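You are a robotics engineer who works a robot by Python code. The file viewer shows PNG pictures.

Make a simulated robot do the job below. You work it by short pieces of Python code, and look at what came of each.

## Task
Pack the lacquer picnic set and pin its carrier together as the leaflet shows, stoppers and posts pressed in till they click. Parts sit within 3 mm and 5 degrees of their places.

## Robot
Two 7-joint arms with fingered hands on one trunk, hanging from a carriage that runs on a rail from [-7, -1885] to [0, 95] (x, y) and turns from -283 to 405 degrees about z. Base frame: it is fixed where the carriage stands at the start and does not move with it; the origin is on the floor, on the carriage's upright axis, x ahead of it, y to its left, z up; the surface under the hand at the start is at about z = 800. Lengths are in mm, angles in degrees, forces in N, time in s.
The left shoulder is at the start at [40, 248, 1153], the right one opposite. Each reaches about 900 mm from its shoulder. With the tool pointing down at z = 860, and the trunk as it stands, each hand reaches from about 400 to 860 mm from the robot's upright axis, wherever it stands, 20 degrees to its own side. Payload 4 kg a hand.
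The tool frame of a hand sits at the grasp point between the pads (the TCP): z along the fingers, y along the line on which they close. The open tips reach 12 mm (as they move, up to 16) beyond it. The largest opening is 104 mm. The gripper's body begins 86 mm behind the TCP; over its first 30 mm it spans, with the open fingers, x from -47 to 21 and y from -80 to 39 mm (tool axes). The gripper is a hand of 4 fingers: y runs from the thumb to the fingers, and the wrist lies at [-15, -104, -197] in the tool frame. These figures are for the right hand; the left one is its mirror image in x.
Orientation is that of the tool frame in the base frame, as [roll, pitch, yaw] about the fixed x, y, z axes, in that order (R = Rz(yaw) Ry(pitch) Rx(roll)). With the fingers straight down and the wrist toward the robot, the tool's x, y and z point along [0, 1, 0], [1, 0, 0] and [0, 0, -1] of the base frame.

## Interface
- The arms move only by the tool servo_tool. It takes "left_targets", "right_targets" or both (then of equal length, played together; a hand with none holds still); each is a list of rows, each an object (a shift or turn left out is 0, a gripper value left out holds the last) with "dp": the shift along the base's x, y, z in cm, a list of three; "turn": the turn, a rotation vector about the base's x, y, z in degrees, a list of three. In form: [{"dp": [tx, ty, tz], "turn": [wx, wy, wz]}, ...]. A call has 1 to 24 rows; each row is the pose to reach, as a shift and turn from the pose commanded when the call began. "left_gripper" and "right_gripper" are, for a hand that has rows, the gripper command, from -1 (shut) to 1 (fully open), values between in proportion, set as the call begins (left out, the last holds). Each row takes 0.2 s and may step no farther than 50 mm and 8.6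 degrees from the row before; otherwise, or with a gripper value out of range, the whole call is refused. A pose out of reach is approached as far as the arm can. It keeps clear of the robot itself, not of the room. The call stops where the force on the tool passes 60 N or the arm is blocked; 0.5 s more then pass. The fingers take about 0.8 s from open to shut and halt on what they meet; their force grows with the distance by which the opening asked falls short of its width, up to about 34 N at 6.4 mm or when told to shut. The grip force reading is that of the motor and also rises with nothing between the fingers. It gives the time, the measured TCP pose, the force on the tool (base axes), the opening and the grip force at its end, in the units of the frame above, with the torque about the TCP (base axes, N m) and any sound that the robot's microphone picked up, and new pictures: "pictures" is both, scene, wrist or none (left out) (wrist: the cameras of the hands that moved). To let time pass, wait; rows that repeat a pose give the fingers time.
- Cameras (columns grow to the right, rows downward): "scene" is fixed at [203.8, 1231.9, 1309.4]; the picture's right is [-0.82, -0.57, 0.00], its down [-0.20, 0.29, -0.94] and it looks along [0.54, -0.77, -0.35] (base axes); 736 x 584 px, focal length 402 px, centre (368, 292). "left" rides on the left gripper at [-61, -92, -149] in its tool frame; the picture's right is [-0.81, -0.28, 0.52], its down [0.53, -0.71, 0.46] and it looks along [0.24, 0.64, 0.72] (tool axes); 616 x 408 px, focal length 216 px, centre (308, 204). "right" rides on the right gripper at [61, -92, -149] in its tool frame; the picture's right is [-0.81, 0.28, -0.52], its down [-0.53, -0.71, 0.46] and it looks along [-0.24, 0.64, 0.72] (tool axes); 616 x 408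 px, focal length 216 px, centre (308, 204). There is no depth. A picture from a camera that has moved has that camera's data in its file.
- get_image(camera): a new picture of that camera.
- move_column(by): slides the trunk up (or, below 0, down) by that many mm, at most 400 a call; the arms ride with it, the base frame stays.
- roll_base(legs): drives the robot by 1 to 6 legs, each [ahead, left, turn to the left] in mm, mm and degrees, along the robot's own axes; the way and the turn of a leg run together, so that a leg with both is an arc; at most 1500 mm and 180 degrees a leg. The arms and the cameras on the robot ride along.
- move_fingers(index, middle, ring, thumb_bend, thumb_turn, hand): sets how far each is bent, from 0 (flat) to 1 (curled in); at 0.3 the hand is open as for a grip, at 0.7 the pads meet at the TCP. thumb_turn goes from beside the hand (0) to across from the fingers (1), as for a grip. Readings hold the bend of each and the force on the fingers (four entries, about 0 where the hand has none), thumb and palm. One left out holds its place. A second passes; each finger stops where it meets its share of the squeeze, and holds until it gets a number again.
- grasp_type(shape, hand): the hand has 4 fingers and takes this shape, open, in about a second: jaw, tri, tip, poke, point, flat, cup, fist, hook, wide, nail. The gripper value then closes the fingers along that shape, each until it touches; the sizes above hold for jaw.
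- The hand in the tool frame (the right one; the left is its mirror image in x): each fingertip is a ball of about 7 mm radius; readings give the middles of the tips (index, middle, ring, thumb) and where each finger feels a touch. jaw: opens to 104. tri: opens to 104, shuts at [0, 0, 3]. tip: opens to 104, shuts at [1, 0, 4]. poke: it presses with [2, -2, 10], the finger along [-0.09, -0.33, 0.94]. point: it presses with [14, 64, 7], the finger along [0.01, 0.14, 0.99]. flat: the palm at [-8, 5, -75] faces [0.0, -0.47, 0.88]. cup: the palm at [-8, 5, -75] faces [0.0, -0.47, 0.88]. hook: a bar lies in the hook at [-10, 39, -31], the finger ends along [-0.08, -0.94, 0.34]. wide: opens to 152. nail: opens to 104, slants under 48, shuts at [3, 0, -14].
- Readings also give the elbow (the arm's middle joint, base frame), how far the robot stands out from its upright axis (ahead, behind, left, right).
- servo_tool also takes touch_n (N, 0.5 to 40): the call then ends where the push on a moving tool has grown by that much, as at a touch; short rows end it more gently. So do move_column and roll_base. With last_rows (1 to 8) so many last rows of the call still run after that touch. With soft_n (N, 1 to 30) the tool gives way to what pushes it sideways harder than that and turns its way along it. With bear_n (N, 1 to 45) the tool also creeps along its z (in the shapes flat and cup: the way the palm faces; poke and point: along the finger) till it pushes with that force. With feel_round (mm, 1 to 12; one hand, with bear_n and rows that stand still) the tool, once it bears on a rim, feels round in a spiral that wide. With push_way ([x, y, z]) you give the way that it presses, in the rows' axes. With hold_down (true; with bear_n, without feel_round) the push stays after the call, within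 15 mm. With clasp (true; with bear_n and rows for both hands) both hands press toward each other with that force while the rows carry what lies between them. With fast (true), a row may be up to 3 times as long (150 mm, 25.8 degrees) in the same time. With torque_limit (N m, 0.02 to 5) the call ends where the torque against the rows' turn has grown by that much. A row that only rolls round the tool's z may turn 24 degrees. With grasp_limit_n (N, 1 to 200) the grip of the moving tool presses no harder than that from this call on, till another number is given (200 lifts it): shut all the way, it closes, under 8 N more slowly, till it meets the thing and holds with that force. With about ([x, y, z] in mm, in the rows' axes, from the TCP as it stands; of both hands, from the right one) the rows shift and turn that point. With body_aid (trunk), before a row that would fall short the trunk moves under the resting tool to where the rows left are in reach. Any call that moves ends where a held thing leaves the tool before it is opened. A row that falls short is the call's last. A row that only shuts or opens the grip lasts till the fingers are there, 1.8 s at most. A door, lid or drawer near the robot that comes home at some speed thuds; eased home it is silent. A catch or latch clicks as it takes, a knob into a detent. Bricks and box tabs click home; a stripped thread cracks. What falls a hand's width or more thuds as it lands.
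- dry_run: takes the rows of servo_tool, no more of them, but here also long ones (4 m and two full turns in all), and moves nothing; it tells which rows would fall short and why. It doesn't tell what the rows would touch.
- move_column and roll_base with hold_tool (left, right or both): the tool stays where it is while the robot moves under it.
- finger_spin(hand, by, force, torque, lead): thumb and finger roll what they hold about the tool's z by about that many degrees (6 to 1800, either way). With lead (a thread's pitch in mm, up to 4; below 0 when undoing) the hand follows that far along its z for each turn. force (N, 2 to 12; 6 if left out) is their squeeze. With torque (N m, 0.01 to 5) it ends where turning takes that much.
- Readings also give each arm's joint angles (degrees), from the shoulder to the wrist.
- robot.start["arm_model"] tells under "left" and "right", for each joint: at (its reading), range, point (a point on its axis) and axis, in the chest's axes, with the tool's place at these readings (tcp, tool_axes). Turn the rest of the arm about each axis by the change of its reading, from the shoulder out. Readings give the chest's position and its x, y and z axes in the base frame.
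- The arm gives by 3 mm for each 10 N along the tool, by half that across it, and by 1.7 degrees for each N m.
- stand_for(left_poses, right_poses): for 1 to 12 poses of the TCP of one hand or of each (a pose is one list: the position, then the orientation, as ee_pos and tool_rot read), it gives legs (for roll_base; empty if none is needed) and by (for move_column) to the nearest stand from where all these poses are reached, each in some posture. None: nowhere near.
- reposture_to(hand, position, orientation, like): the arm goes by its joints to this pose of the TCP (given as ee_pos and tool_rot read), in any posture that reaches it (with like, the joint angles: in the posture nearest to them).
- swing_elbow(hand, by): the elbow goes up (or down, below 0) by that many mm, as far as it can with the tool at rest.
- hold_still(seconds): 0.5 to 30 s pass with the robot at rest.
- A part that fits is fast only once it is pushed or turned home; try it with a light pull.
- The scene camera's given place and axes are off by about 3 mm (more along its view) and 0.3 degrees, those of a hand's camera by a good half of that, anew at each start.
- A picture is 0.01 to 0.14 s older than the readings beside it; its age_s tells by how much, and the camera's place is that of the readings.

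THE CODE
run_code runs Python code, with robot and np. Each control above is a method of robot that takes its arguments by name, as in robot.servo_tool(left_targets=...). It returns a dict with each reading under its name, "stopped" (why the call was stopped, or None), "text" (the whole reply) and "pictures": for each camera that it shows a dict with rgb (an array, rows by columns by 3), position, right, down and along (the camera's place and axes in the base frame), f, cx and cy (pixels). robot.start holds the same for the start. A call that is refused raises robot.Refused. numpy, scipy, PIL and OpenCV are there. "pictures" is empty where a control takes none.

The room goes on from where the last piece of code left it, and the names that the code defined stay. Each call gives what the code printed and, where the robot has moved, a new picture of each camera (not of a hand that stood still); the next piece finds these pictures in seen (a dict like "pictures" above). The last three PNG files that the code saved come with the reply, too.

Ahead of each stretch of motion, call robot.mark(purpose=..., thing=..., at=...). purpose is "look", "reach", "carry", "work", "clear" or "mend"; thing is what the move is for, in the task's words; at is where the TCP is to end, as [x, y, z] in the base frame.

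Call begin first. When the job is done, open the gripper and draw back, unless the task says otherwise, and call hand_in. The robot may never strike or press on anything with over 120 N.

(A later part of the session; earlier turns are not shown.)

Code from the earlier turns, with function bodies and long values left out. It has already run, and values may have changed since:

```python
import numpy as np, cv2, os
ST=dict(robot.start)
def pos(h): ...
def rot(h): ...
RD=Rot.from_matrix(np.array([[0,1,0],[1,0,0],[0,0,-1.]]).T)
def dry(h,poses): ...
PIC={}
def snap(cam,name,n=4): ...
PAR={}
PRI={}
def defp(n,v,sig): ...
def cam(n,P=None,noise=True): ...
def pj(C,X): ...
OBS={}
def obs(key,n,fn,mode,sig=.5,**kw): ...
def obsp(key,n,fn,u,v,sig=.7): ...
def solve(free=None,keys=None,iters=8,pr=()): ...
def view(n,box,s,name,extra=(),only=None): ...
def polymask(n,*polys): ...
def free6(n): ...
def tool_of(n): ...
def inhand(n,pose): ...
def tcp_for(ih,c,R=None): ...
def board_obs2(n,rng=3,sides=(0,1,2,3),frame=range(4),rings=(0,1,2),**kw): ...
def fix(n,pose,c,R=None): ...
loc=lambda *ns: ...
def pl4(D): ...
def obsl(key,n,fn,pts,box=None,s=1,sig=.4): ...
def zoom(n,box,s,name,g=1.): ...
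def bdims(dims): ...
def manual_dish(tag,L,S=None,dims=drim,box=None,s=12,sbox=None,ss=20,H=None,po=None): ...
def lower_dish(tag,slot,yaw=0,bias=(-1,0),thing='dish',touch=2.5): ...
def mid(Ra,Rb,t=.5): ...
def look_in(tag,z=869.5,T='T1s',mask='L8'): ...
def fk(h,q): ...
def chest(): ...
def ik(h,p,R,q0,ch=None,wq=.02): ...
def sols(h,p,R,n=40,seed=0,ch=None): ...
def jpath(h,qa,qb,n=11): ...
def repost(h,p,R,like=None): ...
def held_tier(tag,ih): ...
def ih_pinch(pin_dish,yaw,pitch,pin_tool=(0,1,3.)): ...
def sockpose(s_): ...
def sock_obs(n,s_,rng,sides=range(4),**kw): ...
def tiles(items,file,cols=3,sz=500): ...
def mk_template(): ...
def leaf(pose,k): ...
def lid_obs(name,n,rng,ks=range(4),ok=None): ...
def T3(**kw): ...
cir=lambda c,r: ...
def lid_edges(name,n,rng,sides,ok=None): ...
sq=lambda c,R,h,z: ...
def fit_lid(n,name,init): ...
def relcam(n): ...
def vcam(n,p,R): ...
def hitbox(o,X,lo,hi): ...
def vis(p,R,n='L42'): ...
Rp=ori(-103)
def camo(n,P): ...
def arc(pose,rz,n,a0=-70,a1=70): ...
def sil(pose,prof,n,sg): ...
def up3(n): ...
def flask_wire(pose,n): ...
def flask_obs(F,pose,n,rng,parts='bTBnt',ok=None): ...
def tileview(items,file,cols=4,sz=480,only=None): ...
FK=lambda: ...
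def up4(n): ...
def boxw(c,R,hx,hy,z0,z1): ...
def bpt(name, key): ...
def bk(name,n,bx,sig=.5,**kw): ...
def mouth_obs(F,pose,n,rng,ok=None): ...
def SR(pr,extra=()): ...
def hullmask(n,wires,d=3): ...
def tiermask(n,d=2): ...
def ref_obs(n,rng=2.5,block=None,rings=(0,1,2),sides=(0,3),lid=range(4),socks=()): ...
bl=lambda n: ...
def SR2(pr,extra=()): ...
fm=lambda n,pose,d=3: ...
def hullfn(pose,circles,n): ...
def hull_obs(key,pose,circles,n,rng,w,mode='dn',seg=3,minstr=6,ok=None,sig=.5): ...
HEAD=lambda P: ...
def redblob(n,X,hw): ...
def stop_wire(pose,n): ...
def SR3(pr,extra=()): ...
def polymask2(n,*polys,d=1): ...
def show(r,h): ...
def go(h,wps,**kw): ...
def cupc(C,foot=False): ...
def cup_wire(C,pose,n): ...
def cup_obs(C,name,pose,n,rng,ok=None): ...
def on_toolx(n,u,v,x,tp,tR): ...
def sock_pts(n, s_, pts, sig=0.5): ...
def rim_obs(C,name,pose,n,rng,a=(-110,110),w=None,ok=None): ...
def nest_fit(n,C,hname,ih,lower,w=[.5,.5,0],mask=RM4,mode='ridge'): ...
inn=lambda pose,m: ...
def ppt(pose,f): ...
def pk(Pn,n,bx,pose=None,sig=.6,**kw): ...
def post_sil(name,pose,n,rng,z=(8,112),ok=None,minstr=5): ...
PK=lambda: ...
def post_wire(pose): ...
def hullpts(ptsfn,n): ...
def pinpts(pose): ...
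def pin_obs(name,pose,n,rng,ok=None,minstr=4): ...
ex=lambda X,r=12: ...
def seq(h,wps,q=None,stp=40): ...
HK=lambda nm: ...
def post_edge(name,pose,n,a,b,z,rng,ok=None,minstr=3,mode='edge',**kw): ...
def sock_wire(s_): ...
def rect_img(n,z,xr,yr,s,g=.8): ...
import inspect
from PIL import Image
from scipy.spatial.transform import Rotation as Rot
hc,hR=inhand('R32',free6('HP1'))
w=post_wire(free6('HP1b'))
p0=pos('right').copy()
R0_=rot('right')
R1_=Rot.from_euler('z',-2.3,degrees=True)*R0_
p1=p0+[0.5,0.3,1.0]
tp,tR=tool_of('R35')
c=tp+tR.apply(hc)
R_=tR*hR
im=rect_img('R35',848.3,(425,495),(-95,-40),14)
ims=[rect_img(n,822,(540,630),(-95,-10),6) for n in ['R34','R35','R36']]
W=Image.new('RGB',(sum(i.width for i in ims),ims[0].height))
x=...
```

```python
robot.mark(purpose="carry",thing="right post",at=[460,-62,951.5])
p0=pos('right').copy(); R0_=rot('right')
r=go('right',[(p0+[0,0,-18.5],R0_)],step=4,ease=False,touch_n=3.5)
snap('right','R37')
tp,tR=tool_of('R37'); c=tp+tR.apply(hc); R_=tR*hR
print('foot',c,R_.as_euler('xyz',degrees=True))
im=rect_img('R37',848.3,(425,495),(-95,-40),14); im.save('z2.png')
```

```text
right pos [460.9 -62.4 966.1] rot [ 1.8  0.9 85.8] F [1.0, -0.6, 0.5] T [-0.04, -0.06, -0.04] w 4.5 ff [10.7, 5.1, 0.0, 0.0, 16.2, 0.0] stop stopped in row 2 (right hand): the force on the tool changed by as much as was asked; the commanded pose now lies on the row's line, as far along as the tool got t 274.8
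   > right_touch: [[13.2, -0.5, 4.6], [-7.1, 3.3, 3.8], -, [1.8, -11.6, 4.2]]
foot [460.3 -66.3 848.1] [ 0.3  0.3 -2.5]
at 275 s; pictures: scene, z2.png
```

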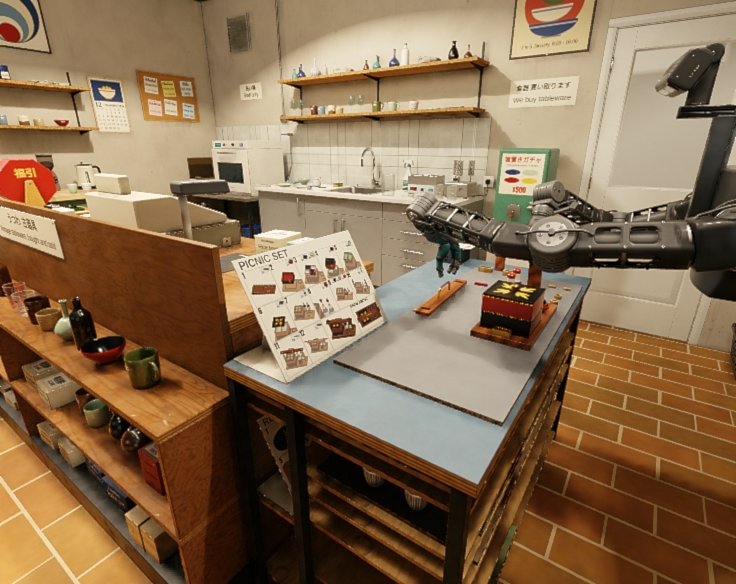

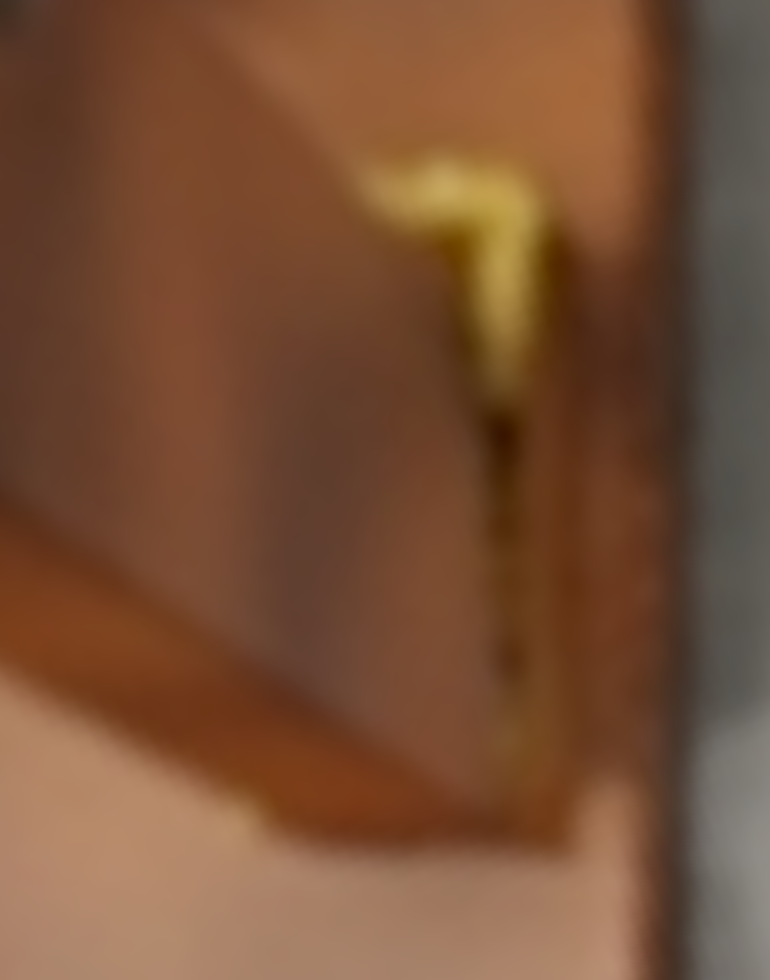

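```python
print(ST['text'])
snap('left','L69'); snap('scene','S54')
PAR['HP1b']=np.r_[c,R_.as_rotvec(degrees=True)]
w=post_wire(free6('HP1b'))
tileview([('R37',c+[0,0,90],75,[]),('R36',c+[0,0,90],75,[]),('L69',c+[0,0,100],60,[]),('L68',c+[0,0,100],60,[])],'z1.png',2,750)
tileview([('R37',c+[0,0,90],75,w),('R37',c,40,w+sock_wire(-1)),('L69',c+[0,0,100],60,w),('S54',c+[0,0,100],60,w)],'z2.png',2,750)
```

```text
clock: 274.8
left_ee_pos: [669.2, 139.8, 946.1]
left_tool_rot: [179.8, 0.2, -12.9]
left_force: [0.7, 0.4, 0.6]
left_wrist_torque: [0.0, 0.0, 0.03]
left_gripper_width: 36.4
left_grip_force: 0.0
left_shape: tri
left_bend: [0.56, 0.56, 0.95, 0.56, 1.0]
left_finger forces: [0.1, 0.0, 0.0, 0.1, 0.1, 0.0]
left_fingertips: [[-8.9, 25.0, 4.4], [8.6, 24.9, 4.3], [24.3, -7.2, -55.1], [0.4, -26.3, 3.1]]
left_joint angles: [77.3, 10.1, -41.6, 31.3, 81.3, -99.6, -84.9]
left_elbow: [360.3, 285.0, 1099.2]
right_ee_pos: [460.9, -62.4, 966.1]
right_tool_rot: [179.5, -1.8, 175.8]
right_force: [1.0, -0.6, 0.5]
right_wrist_torque: [-0.04, -0.06, -0.04]
right_gripper_width: 4.5
right_grip_force: 13.7
right_shape: tri
right_bend: [0.7, 0.69, 1.0, 0.64, 1.0]
right_finger forces: [10.7, 5.1, 0.0, 0.0, 16.2, 0.0]
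right_fingertips: [[12.7, 4.0, 3.5], [-8.0, 8.9, 3.9], [-26.0, -4.5, -65.6], [1.1, -17.0, 3.0]]
right_touch: [[13.2, -0.5, 4.6], [-7.1, 3.3, 3.8], -, [1.8, -11.6, 4.2]]
right_joint angles: [59.2, 38.7, -51.2, 109.5, 89.6, -80.7, -24.1]
right_elbow: [281.7, -434.6, 1028.4]
right joints allow a turn about the tool's z of: [210.0, -150.0]
trunk travel left (down, up): [-272.0, 491.0]
robot x, y, heading: [2.9, -0.3, -0.0]
stands out: [759.0, 94.0, 360.0, 512.0]
chest position: [-0.2, -0.3, 1149.5]
chest axes: [[1.0, 0.0, 0.0002], [0.0, 1.0, -0.0001], [-0.0002, 0.0001, 1.0]]
stopped in row 2 (right hand): the force on the tool changed by as much as was asked; the commanded pose now lies on the row's line, as far along as the tool got
at 275 s; pictures: z1.png, z2.png
```

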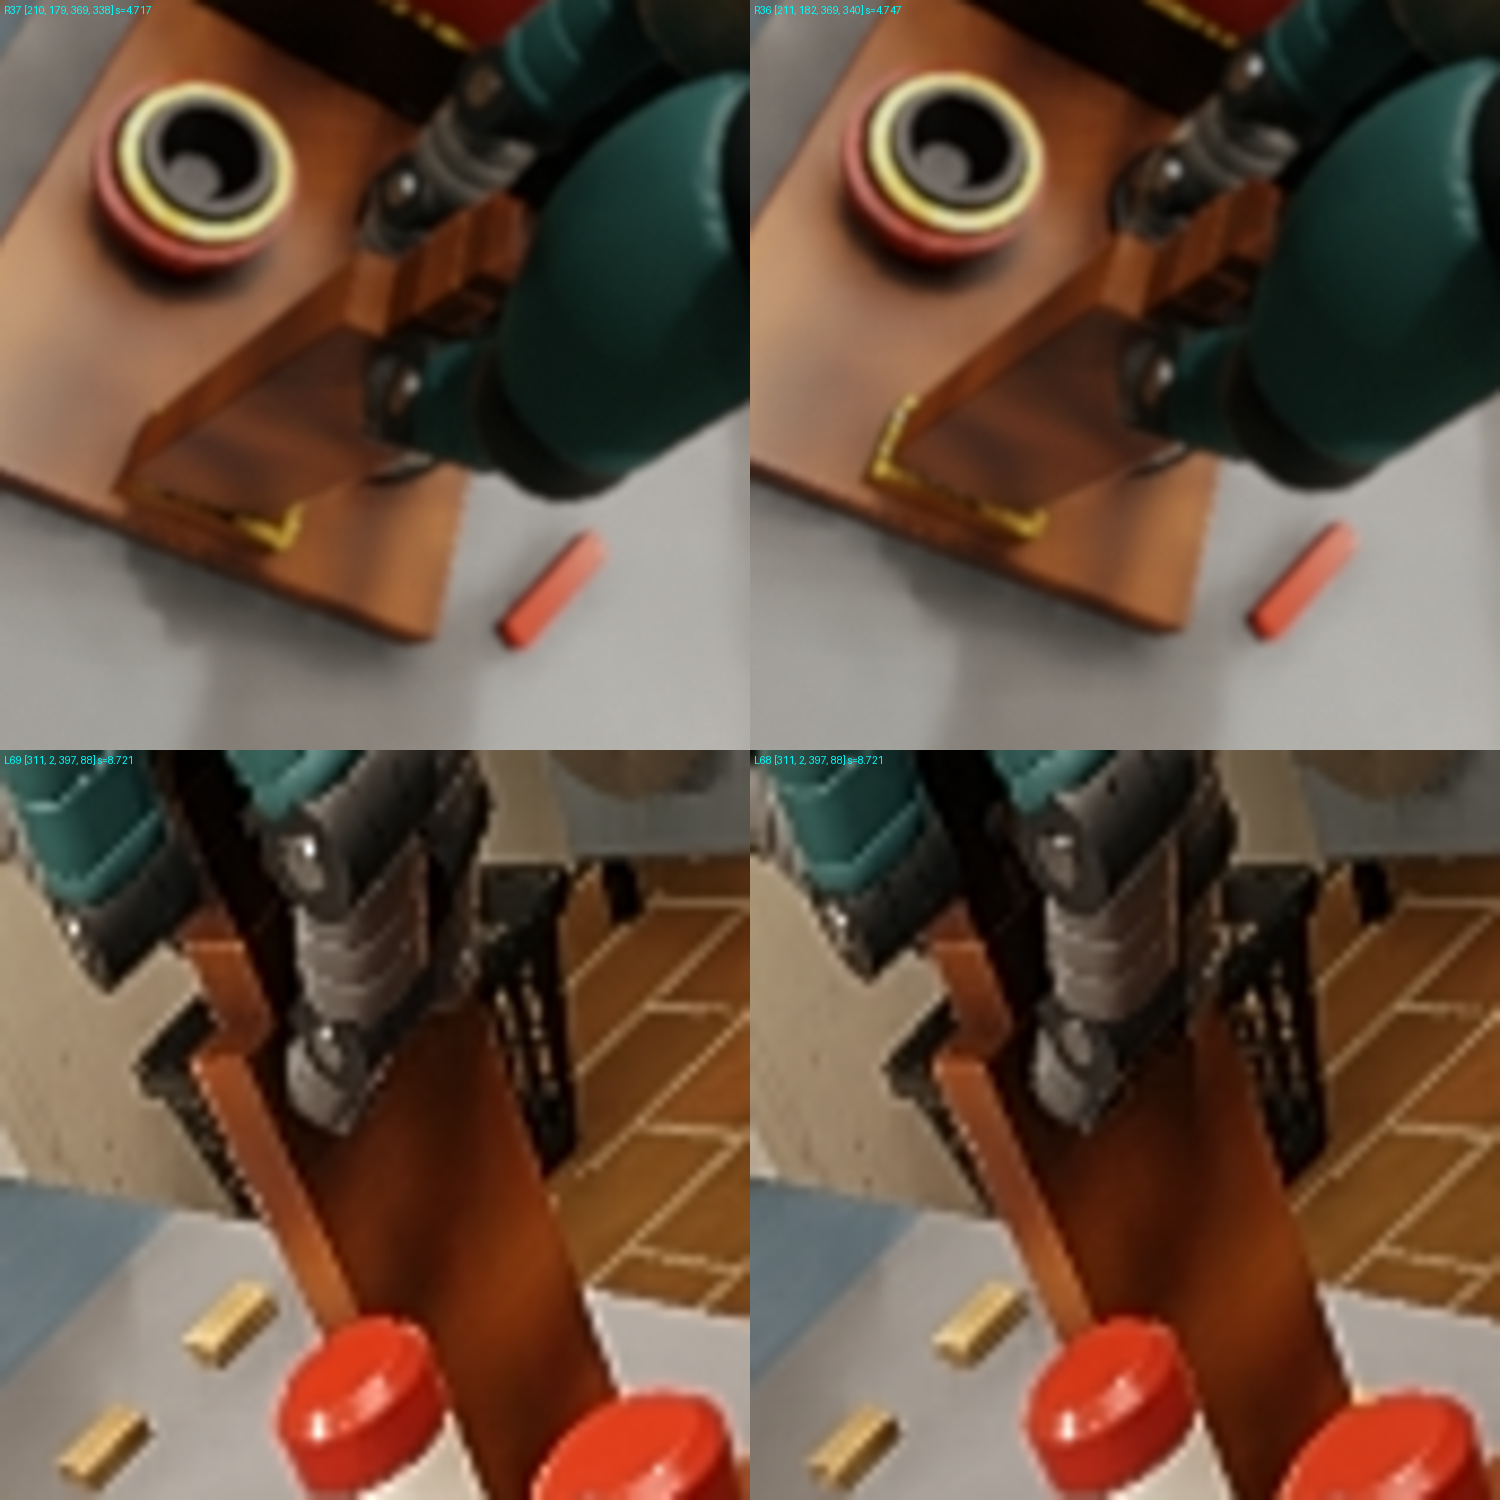

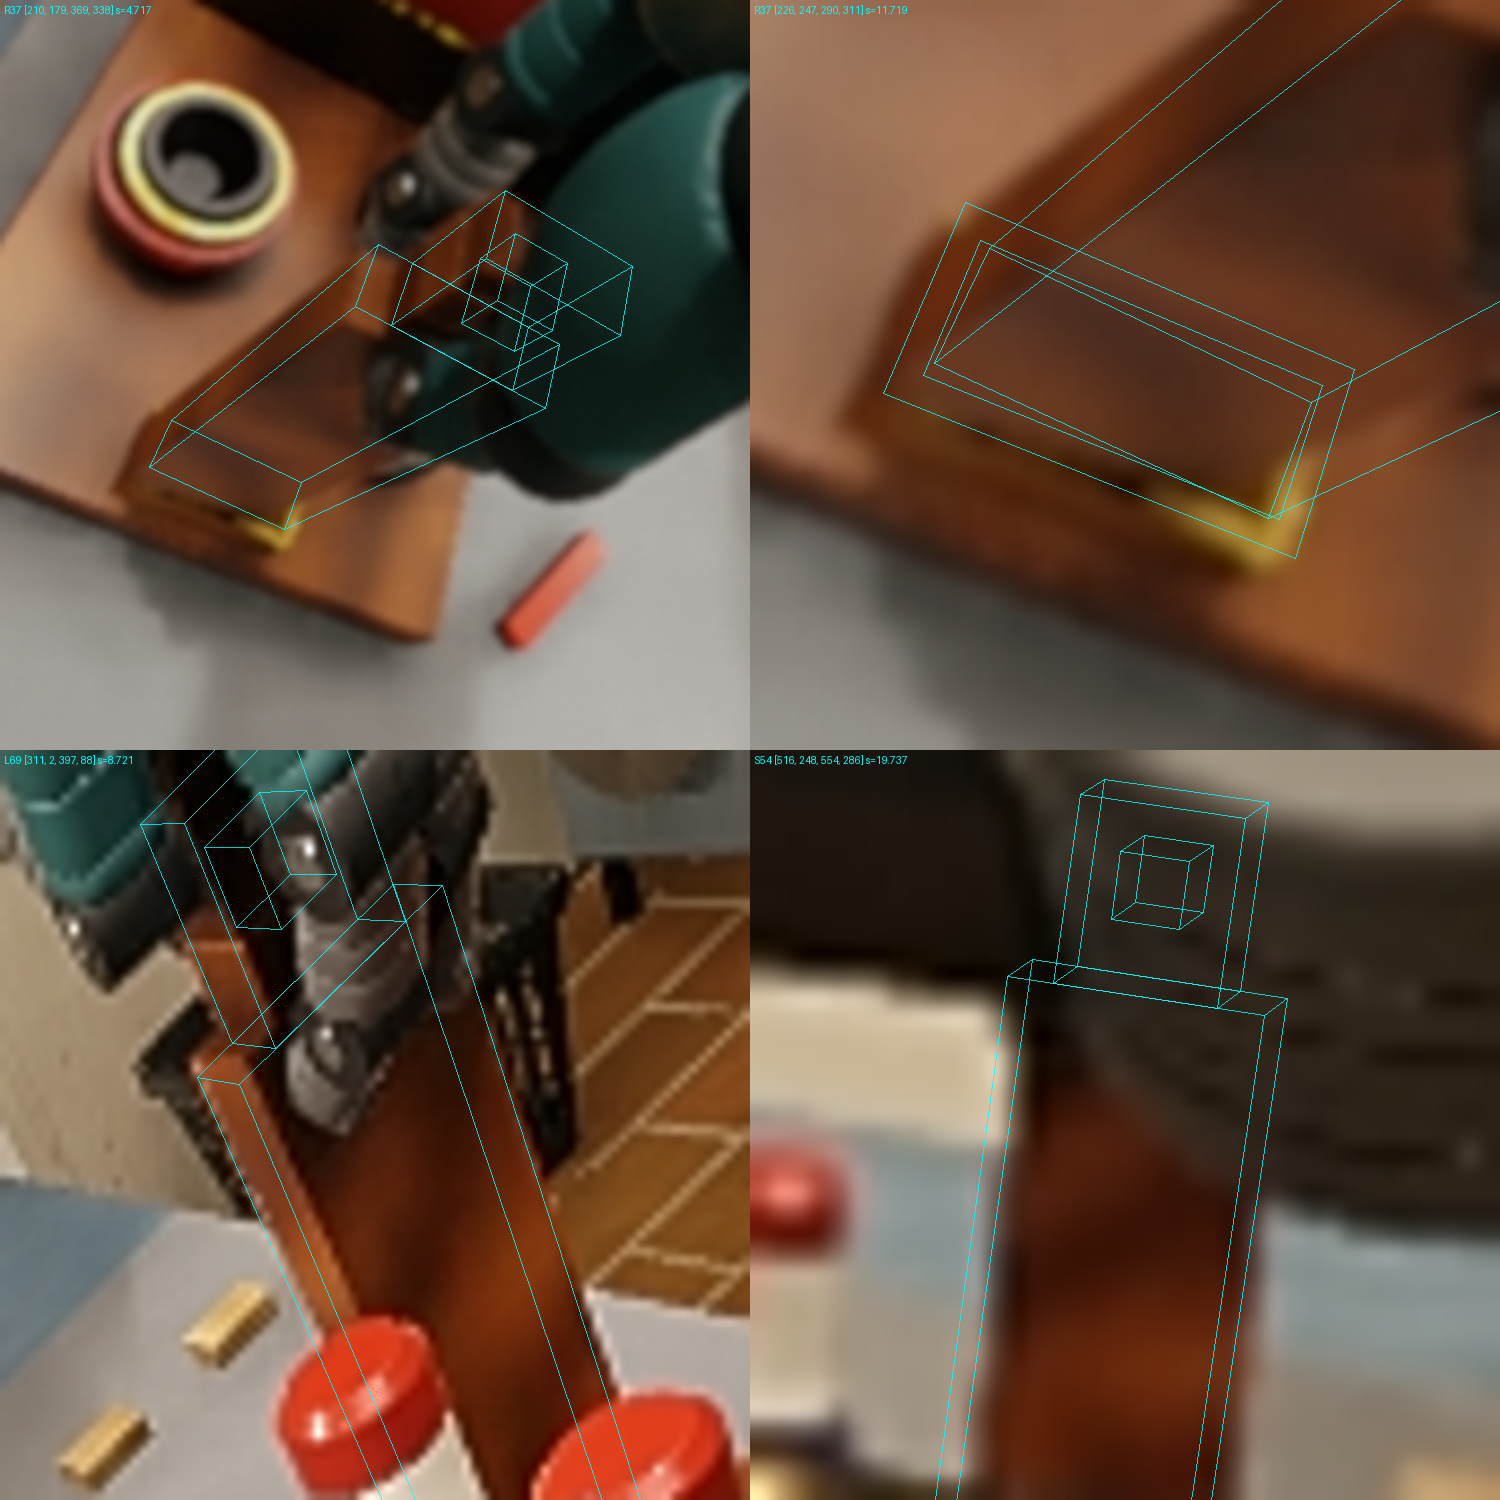

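```python
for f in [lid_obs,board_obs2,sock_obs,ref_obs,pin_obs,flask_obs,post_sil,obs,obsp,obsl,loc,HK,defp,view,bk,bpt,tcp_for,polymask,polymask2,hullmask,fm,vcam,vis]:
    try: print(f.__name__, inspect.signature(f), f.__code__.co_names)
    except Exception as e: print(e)
print([k for k in OBS if k[1] in ('R32','L66','R33')])
o=OBS[('HP1e-11','R32')]; print(type(o), o.keys() if isinstance(o,dict) else [type(x) for x in o])
print(PRI['HP1'],PRI['n_R33'])
```

```text
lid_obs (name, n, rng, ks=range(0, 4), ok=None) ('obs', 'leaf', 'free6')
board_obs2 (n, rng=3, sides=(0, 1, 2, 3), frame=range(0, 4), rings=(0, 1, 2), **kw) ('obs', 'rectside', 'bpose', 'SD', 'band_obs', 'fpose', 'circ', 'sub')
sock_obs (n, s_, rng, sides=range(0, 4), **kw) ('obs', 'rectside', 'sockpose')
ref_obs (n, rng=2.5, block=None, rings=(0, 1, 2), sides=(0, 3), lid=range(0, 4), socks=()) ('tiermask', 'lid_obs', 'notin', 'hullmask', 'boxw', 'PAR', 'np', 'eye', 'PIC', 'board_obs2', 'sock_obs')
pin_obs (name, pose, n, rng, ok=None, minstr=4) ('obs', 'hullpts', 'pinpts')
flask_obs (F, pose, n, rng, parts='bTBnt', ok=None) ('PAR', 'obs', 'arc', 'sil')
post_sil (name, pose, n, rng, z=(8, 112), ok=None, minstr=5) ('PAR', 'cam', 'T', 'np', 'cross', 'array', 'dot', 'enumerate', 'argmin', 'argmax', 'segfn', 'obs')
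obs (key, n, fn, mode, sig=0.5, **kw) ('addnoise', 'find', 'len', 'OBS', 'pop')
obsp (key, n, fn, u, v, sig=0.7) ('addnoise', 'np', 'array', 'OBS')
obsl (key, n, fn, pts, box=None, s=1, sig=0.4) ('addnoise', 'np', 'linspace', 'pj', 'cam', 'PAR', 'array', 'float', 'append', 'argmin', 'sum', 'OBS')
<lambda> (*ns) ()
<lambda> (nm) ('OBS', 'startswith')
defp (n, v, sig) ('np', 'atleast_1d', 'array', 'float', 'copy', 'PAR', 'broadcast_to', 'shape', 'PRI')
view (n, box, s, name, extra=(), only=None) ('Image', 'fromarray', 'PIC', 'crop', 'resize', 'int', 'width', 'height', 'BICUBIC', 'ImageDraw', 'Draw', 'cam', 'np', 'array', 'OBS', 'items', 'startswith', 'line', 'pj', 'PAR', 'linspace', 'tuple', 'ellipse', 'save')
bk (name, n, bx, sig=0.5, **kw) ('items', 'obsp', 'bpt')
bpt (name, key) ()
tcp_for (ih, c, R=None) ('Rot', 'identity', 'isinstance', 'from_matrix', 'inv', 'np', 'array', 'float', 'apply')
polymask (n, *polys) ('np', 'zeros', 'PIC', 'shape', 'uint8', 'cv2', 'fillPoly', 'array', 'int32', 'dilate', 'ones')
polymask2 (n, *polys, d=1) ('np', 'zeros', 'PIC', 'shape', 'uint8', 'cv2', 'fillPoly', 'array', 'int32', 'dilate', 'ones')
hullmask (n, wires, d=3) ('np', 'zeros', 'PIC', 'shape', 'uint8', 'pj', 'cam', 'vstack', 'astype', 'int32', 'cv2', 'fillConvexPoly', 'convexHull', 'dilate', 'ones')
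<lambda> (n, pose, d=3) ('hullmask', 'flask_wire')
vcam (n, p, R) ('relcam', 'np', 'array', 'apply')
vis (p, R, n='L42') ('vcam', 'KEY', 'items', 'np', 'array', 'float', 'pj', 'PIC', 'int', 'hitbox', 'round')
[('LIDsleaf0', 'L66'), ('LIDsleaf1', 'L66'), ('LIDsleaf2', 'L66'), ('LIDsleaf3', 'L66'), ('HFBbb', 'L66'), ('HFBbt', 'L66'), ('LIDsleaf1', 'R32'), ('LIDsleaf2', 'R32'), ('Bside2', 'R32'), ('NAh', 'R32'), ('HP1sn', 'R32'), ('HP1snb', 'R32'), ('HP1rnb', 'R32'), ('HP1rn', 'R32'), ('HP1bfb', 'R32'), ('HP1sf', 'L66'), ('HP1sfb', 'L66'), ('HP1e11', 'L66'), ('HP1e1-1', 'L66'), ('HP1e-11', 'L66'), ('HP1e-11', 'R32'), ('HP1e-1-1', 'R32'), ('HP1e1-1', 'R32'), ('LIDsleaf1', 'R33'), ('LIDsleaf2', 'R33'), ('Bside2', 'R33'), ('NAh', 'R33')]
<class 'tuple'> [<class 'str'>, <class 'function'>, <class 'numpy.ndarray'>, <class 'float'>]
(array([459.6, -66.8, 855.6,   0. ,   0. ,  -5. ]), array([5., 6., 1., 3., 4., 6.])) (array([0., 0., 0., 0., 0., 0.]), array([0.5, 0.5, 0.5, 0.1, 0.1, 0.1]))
at 275 s; pictures: none, as the robot has not moved
```

```python
def refR(n):
    for rng in (4,2):
        lid_obs('LIDs',n,rng,ks=(1,2))
        board_obs2(n,rng,sides=(2,),frame=(),rings=())
        pin_obs('NA',up4('NA'),n,rng)
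        solve(free=loc('n_'+n),keys=[k for k in OBS if k[1]==n and not k[0].startswith('HP')])
    print(n,PAR['n_'+n].round(2))
for n in ['R34','R36','R37']: refR(n)
for rng in (4,2):
    lid_obs('LIDs','L69',rng)
    flask_obs('HFB',up3('FB'),'L69',rng,parts='b')
    solve(free=loc('n_L69'),keys=[k for k in OBS if k[1]=='L69'])
print(PAR['n_L69'])
ims=[rect_img(n,848.3,(428,492),(-88,-48),14) for n in ['R34','R36','R37']]
from PIL import ImageDraw
def drawsock(im,xr,yr,s,cy=-66,cx=460.3):
    d=ImageDraw.Draw(im)
    for hx,hy in ((20.4,7.4),(23.4,10.4)):
        d.rectangle([(yr[1]-(cy+hy))*s,(xr[1]-(cx+hx))*s,(yr[1]-(cy-hy))*s,(xr[1]-(cx-hx))*s],outline=(0,255,255))
    return im
def hcat(ims,f):
    W=Image.new('RGB',(sum(i.width for i in ims),max(i.height for i in ims))); x=0
    for i in ims: W.paste(i,(x,0)); x+=i.width
    W.save(f)
hcat([drawsock(i,(428,492),(-88,-48),14) for i in ims],'z1.png')
```

```text
bad [('LIDsleaf1', 'R34', -0.18, 1.19), ('NAh', 'R34', -0.29, 0.89)]
bad [('NAh', 'R34', -0.27, 0.88)]
R34 [-0.2  0.1 -0.8 -0.   0.1  0.1]
bad [('LIDsleaf1', 'R36', -0.03, 1.3)]
bad []
R36 [ 1.1 -0.6 -0.8 -0.1 -0.  -0. ]
bad [('LIDsleaf1', 'R37', 0.2, 1.82), ('LIDsleaf2', 'R37', -0.2, 1.02), ('NAh', 'R37', -0.4, 0.94)]
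bad [('NAh', 'R37', -0.29, 0.9)]
R37 [0.7 0.8 0.5 0.1 0.  0. ]
bad [('LIDsleaf2', 'L69', -0.65, 1.77), ('HFBsb1', 'L69', -3.06, 3.06)]
bad []
[ 0.1  1.4 -1.   0.1 -0.1 -0.1]
at 275 s; pictures: z1.png
```

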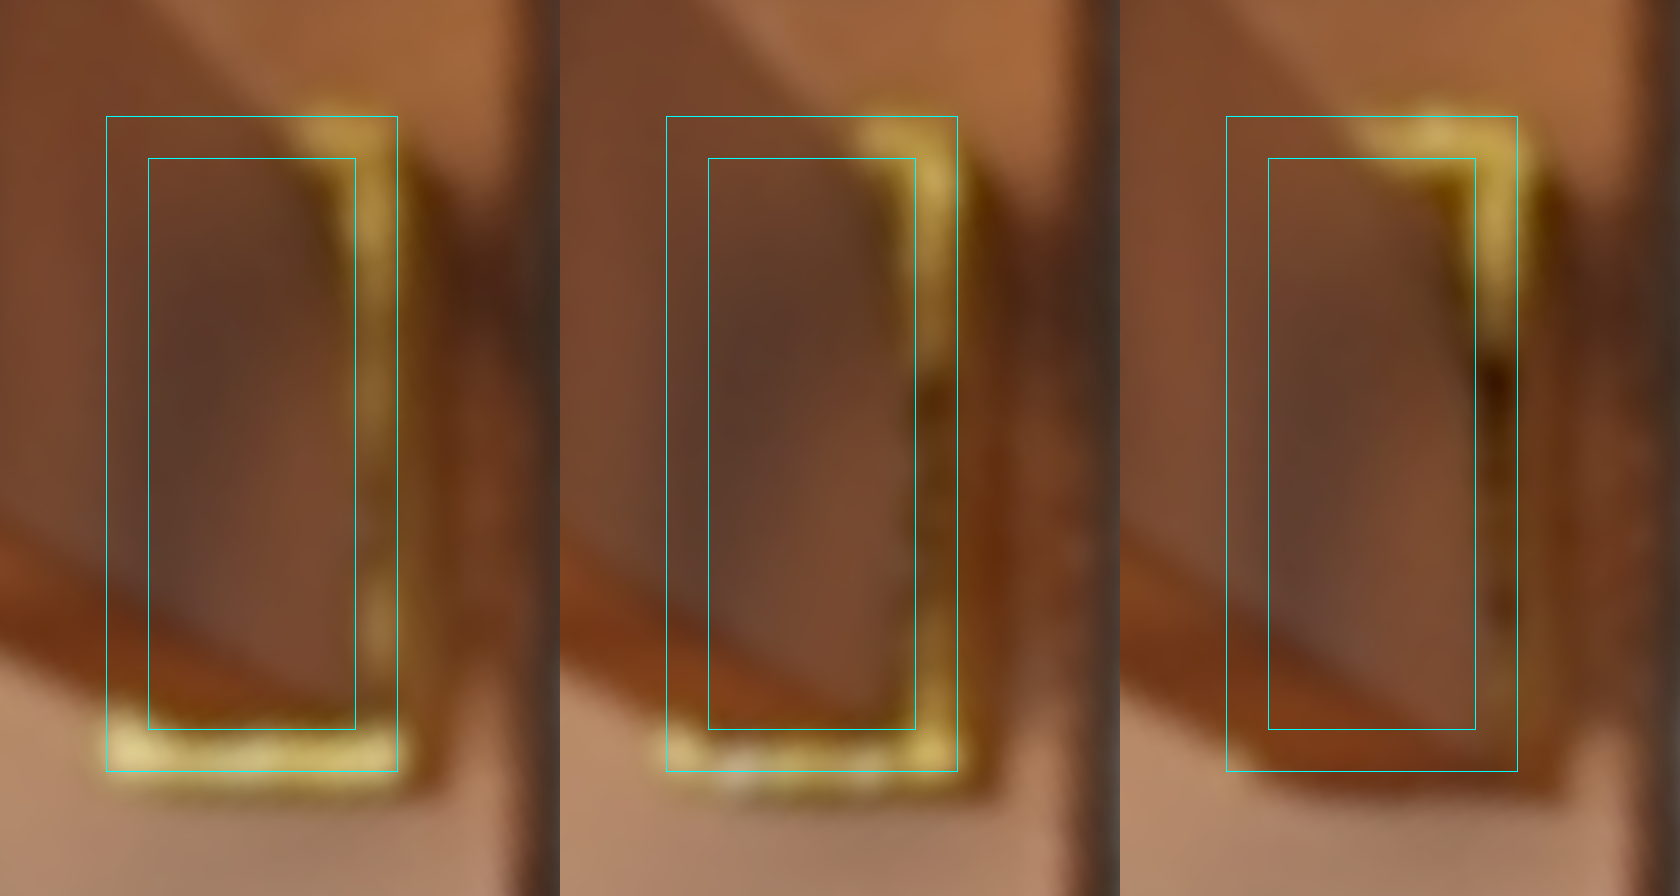

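```python
def fitpost(name,nR,nL,init,freepost=False):
    defp(name,init,[5,5,0.7,3,3,8]); po=free6(name)
    for rng in (4,2.5,2):
        post_edge(name,po,nR,-1,1,(12,105),rng)
        post_edge(name,po,nR,-1,-1,(12,112),min(rng,2.5),minstr=1.5)
        post_edge(name,po,nR,1,-1,(8,60),rng,minstr=2)
        if nL:
            post_edge(name,po,nL,1,-1,(75,118),rng)
            post_edge(name,po,nL,1,1,(75,118),min(rng,2.5))
            post_edge(name,po,nL,-1,1,(55,100),rng)
        solve(free=loc(name),keys=HK(name))
    print(name,PAR[name].round(2))
try:
    fitpost('HP2','R37','L69',[456,-66,848.8,0,2,5])
except Exception as e:
    import traceback; traceback.print_exc()
w=post_wire(free6('HP2'))
tileview([('R37',c+[0,0,90],75,w),('R37',c,40,w+sock_wire(-1)),('L69',c+[0,0,100],60,w),('S54',c+[0,0,100],60,w)],'z2.png',2,750,only='HP2')
```

```text
bad [('HP2e1-1', 'R37', -1.41, 2.53), ('HP2e1-1', 'L69', 1.23, 1.93), ('HP2e-11', 'L69', -0.92, 1.41)]
bad [('HP2e-1-1', 'R37', -0.19, 0.81)]
bad []
HP2 [455.5 -67.  848.8  -2.1   3.1   4.9]
at 275 s; pictures: z2.png
```

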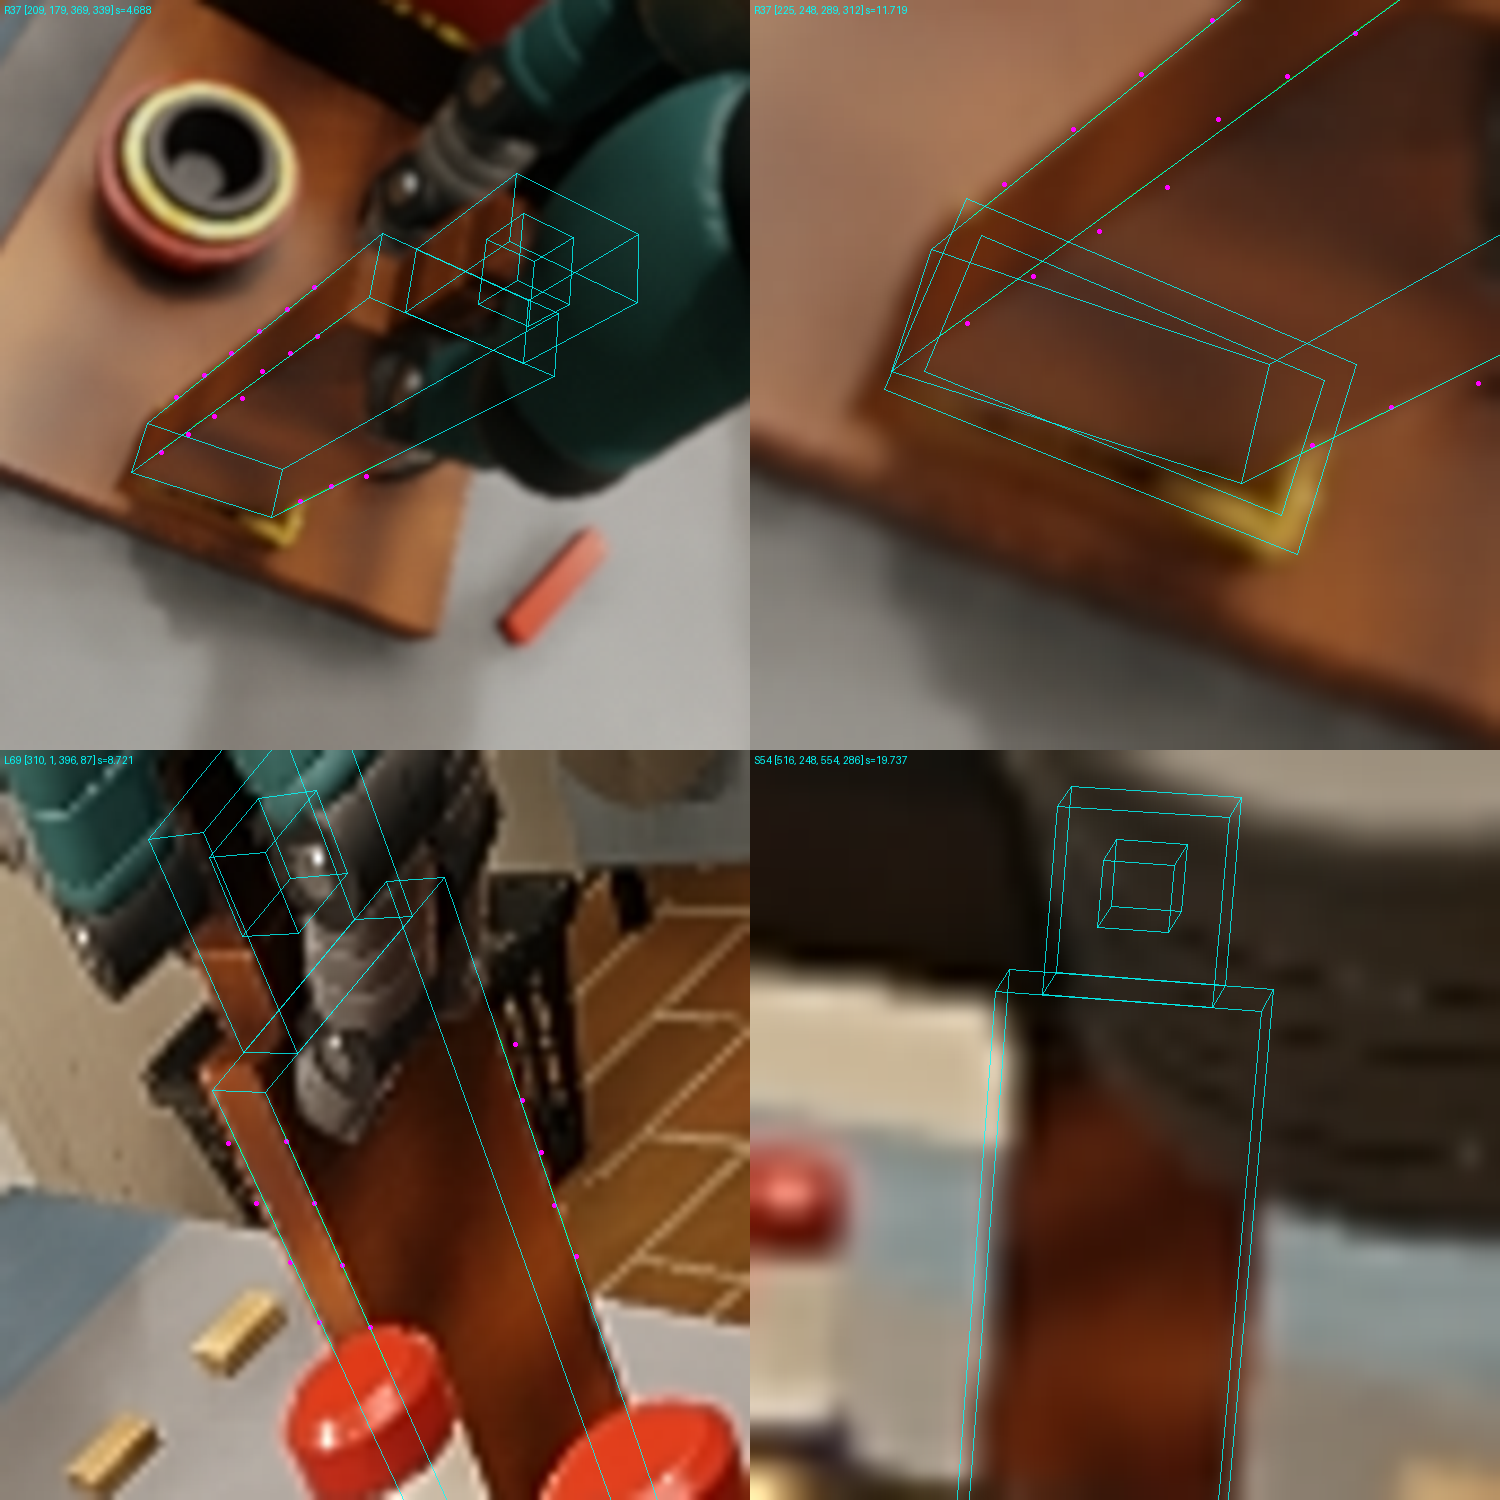

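```python
zoom('R37',(275,215,325,260),18,'z1.png',0.7)
zoom('L69',(325,15,365,55),20,'z2.png',0.7)
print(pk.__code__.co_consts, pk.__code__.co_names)
for k in ['HP1sn','HP1snb','HP1rn','HP1rnb','HP1bfb']:
    o=OBS[(k,'R32')]; print(k,o[0],o[1](PAR),o[2])
for k in ['HP1sf','HP1sfb']:
    o=OBS[(k,'L66')]; print(k,o[0],o[1](PAR),o[2])
```

```text
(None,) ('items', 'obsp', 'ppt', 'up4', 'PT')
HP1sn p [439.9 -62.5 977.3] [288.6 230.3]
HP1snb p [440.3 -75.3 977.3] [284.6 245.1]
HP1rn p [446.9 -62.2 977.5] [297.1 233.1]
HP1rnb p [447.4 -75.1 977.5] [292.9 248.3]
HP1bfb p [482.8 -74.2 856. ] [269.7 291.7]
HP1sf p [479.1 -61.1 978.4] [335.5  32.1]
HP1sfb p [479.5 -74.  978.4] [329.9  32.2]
at 275 s; pictures: z1.png, z2.png
```

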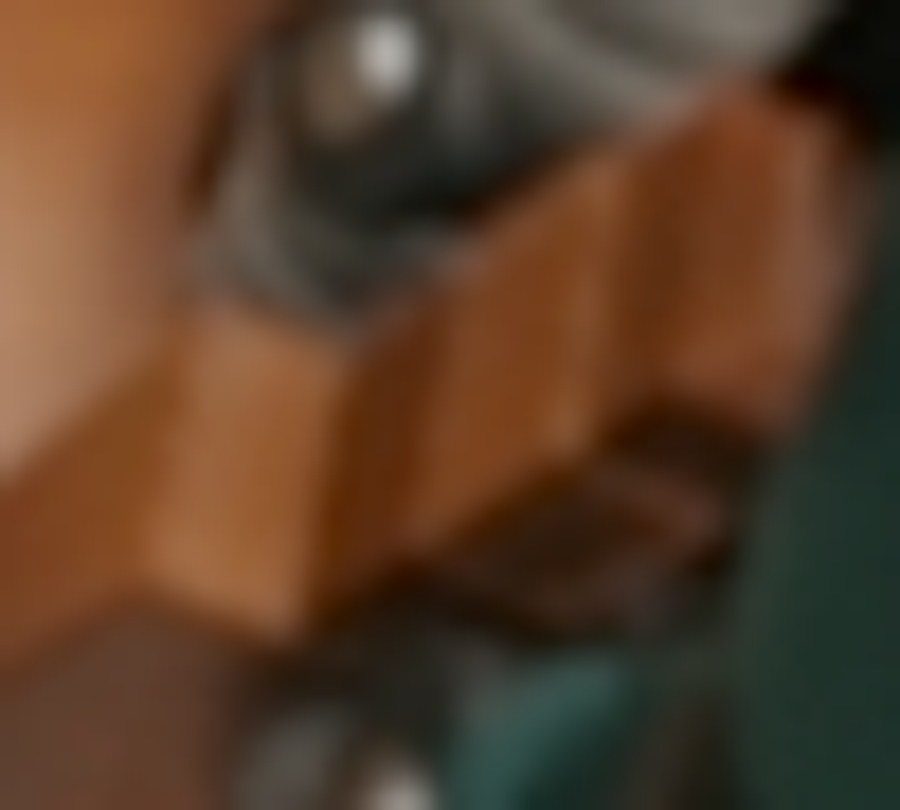

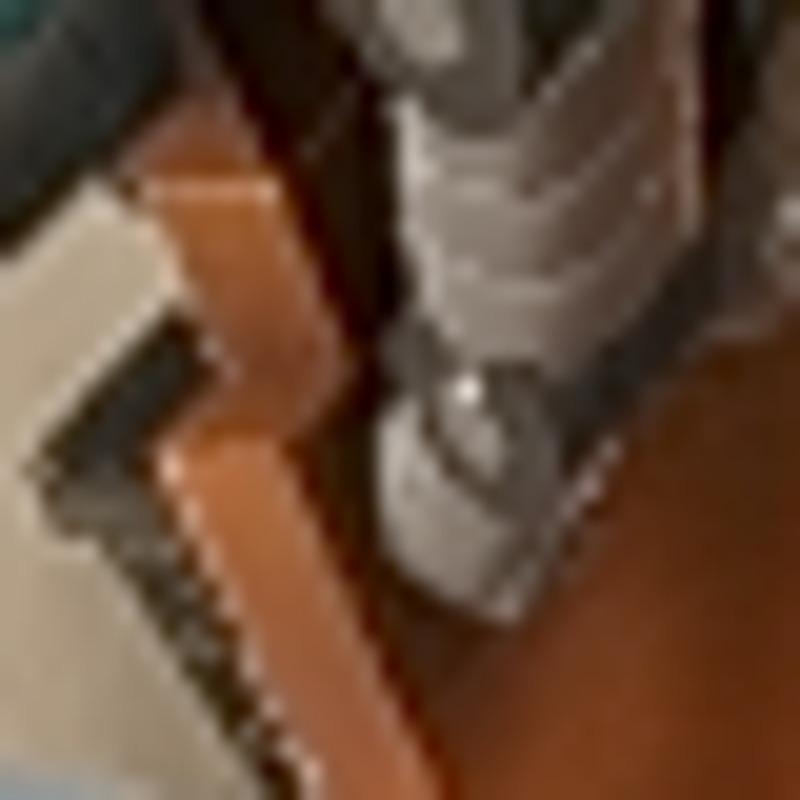

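```python
po=free6('HP2')
pk('HP2','R37',(275,215,18,0,0),pose=po,sn=(195,305),snb=(138,590),rn=(350,348),rnb=(298,645))
pk('HP2','L69',(325,15,20,0,0),pose=po,sfb=(152,442),sf=(272,440))
print({k:OBS[k][2] for k in OBS if k[0] in('HP2sn','HP2sf')})
PRI['HP2']=(PAR['HP2'].copy(),np.array([5,5,0.7,3,3,8.]))
post0=PAR['post'].copy()
for it in range(2):
    solve(free=loc('HP2'),keys=HK('HP2'))
    for nR,nL,rng in [('R37','L69',2)]:
        post_edge('HP2',po,nR,-1,1,(12,105),rng)
        post_edge('HP2',po,nR,-1,-1,(12,112),rng,minstr=1.5)
        post_edge('HP2',po,nR,1,-1,(8,60),rng,minstr=2)
        post_edge('HP2',po,nL,1,-1,(75,118),rng)
        post_edge('HP2',po,nL,1,1,(75,118),rng)
        post_edge('HP2',po,nL,-1,1,(55,100),rng)
solve(free=loc('HP2'),keys=HK('HP2')); print(PAR['HP2'].round(2))
print(PRI['post'])
a=PAR['HP2'].copy()
solve(free=loc('HP2','post','n_L69'),keys=HK('HP2')+[k for k in OBS if k[1]=='L69' and not k[0].startswith('HP2')]); print(PAR['HP2'].round(2),PAR['post'].round(2))
w=post_wire(po)
tileview([('R37',c+[0,0,90],75,w),('R37',c,40,w+sock_wire(-1)),('L69',c+[0,0,100],60,w),('S54',c+[0,0,100],60,w)],'z2.png',2,750,only='HP2')
```

```text
{('HP2sn', 'R37'): array([285.8, 231.9]), ('HP2sf', 'L69'): array([338.6,  37. ])}
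bad [('HP2e-1-1', 'R37', -0.22, 0.83), ('HP2e-11', 'L69', -0.54, 0.81)]
bad [('HP2e-1-1', 'R37', -0.16, 0.94), ('HP2e-11', 'L69', -0.71, 0.86)]
bad [('HP2e-1-1', 'R37', -0.16, 0.95), ('HP2e-11', 'L69', -0.71, 0.89)]
[455.8 -65.8 849.6   0.9   1.6   4.1]
(array([ 19.3,   6.5, 124. ,  12.8,   6.5, 157. , 141.5]), array([ 1.,  1., 10.,  2.,  1., 10., 10.]))
bad [('HP2e-1-1', 'R37', 0.39, 0.98)]
[457.3 -64.3 848.8   1.4   0.9   6. ] [ 20.2   6.8 123.8  12.5   6.5 157.  141.5]
at 275 s; pictures: z2.png
```

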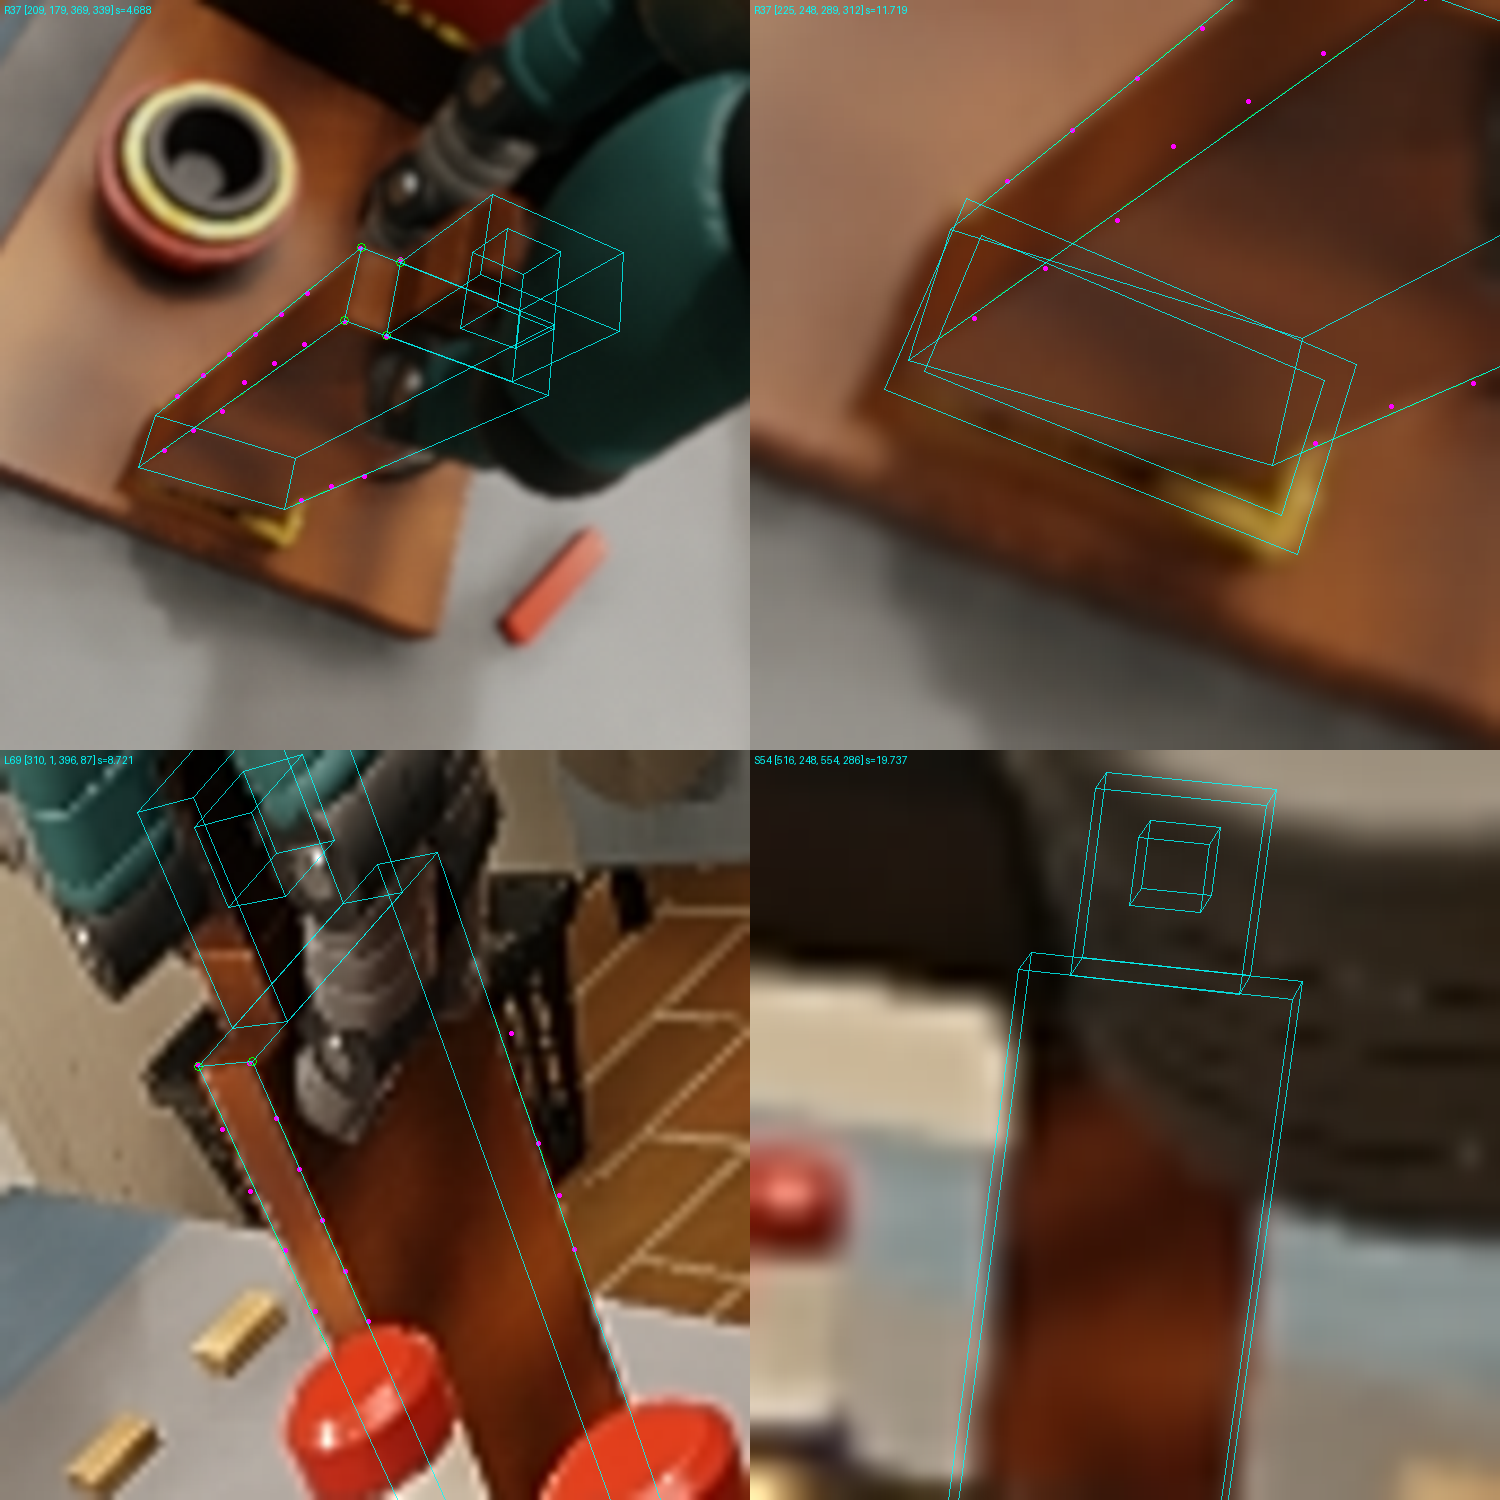

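```python
PAR['post']=post0.copy(); PAR['post'][:3]=[19.8,6.6,122.8]
C=cam('R37')
for key,X in (('bfb',[475.9,-70.9,848.3]),('bnb',[437.2,-74.6,848.3])):
    uv,_=pj(C,np.array([X]))
    pk('HP2','R37',(0,0,1,0,0),pose=po,sig=0.3,**{key:tuple(uv[0])})
PAR['HP2']=np.array([456,-66.2,848.7,0.7,1.6,5.2]); PRI['HP2']=(PAR['HP2'].copy(),np.array([5,5,0.4,3,3,8.]))
solve(free=loc('HP2'),keys=HK('HP2')); print(PAR['HP2'].round(2))
hc,hR=inhand('R37',po); print(hc,hR.as_euler('xyz',degrees=True))
def Rxyz(a,b,c): return Rot.from_euler('xyz',[a,b,c],degrees=True)
def tiltR(beta,alpha):   # long bottom edge stays parallel to the wall (in the xz plane)
    return Rot.from_euler('y',alpha,degrees=True)*Rot.from_euler('x',beta,degrees=True)
def corner_pose(X,R,sx=1,sy=-1):
    return np.array(X,float)-R.apply([sx*PAR['post'][0],sy*PAR['post'][1],0])
Rp=tiltR(13,7)
cH=corner_pose([477.6,-70.4,851.5],Rp)
for sx,sy in ((1,-1),(1,1),(-1,-1),(-1,1)): print((cH+Rp.apply([sx*19.8,sy*6.6,0])).round(1))
pH,RH=fix('R37',po,cH,Rp)
print(pH,(RH*RD.inv()).as_euler('xyz',degrees=True),pos('right'))
print(dry('right',[(pH,RH)]))
```

```text
Traceback (most recent call last):
  File "code173", line 5, in <module>
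    uv,_=pj(C,np.array([X]))
    ^^^^
ValueError: not enough values to unpack (expected 2, got 1)
at 275 s; pictures: none, as the robot has not moved
```

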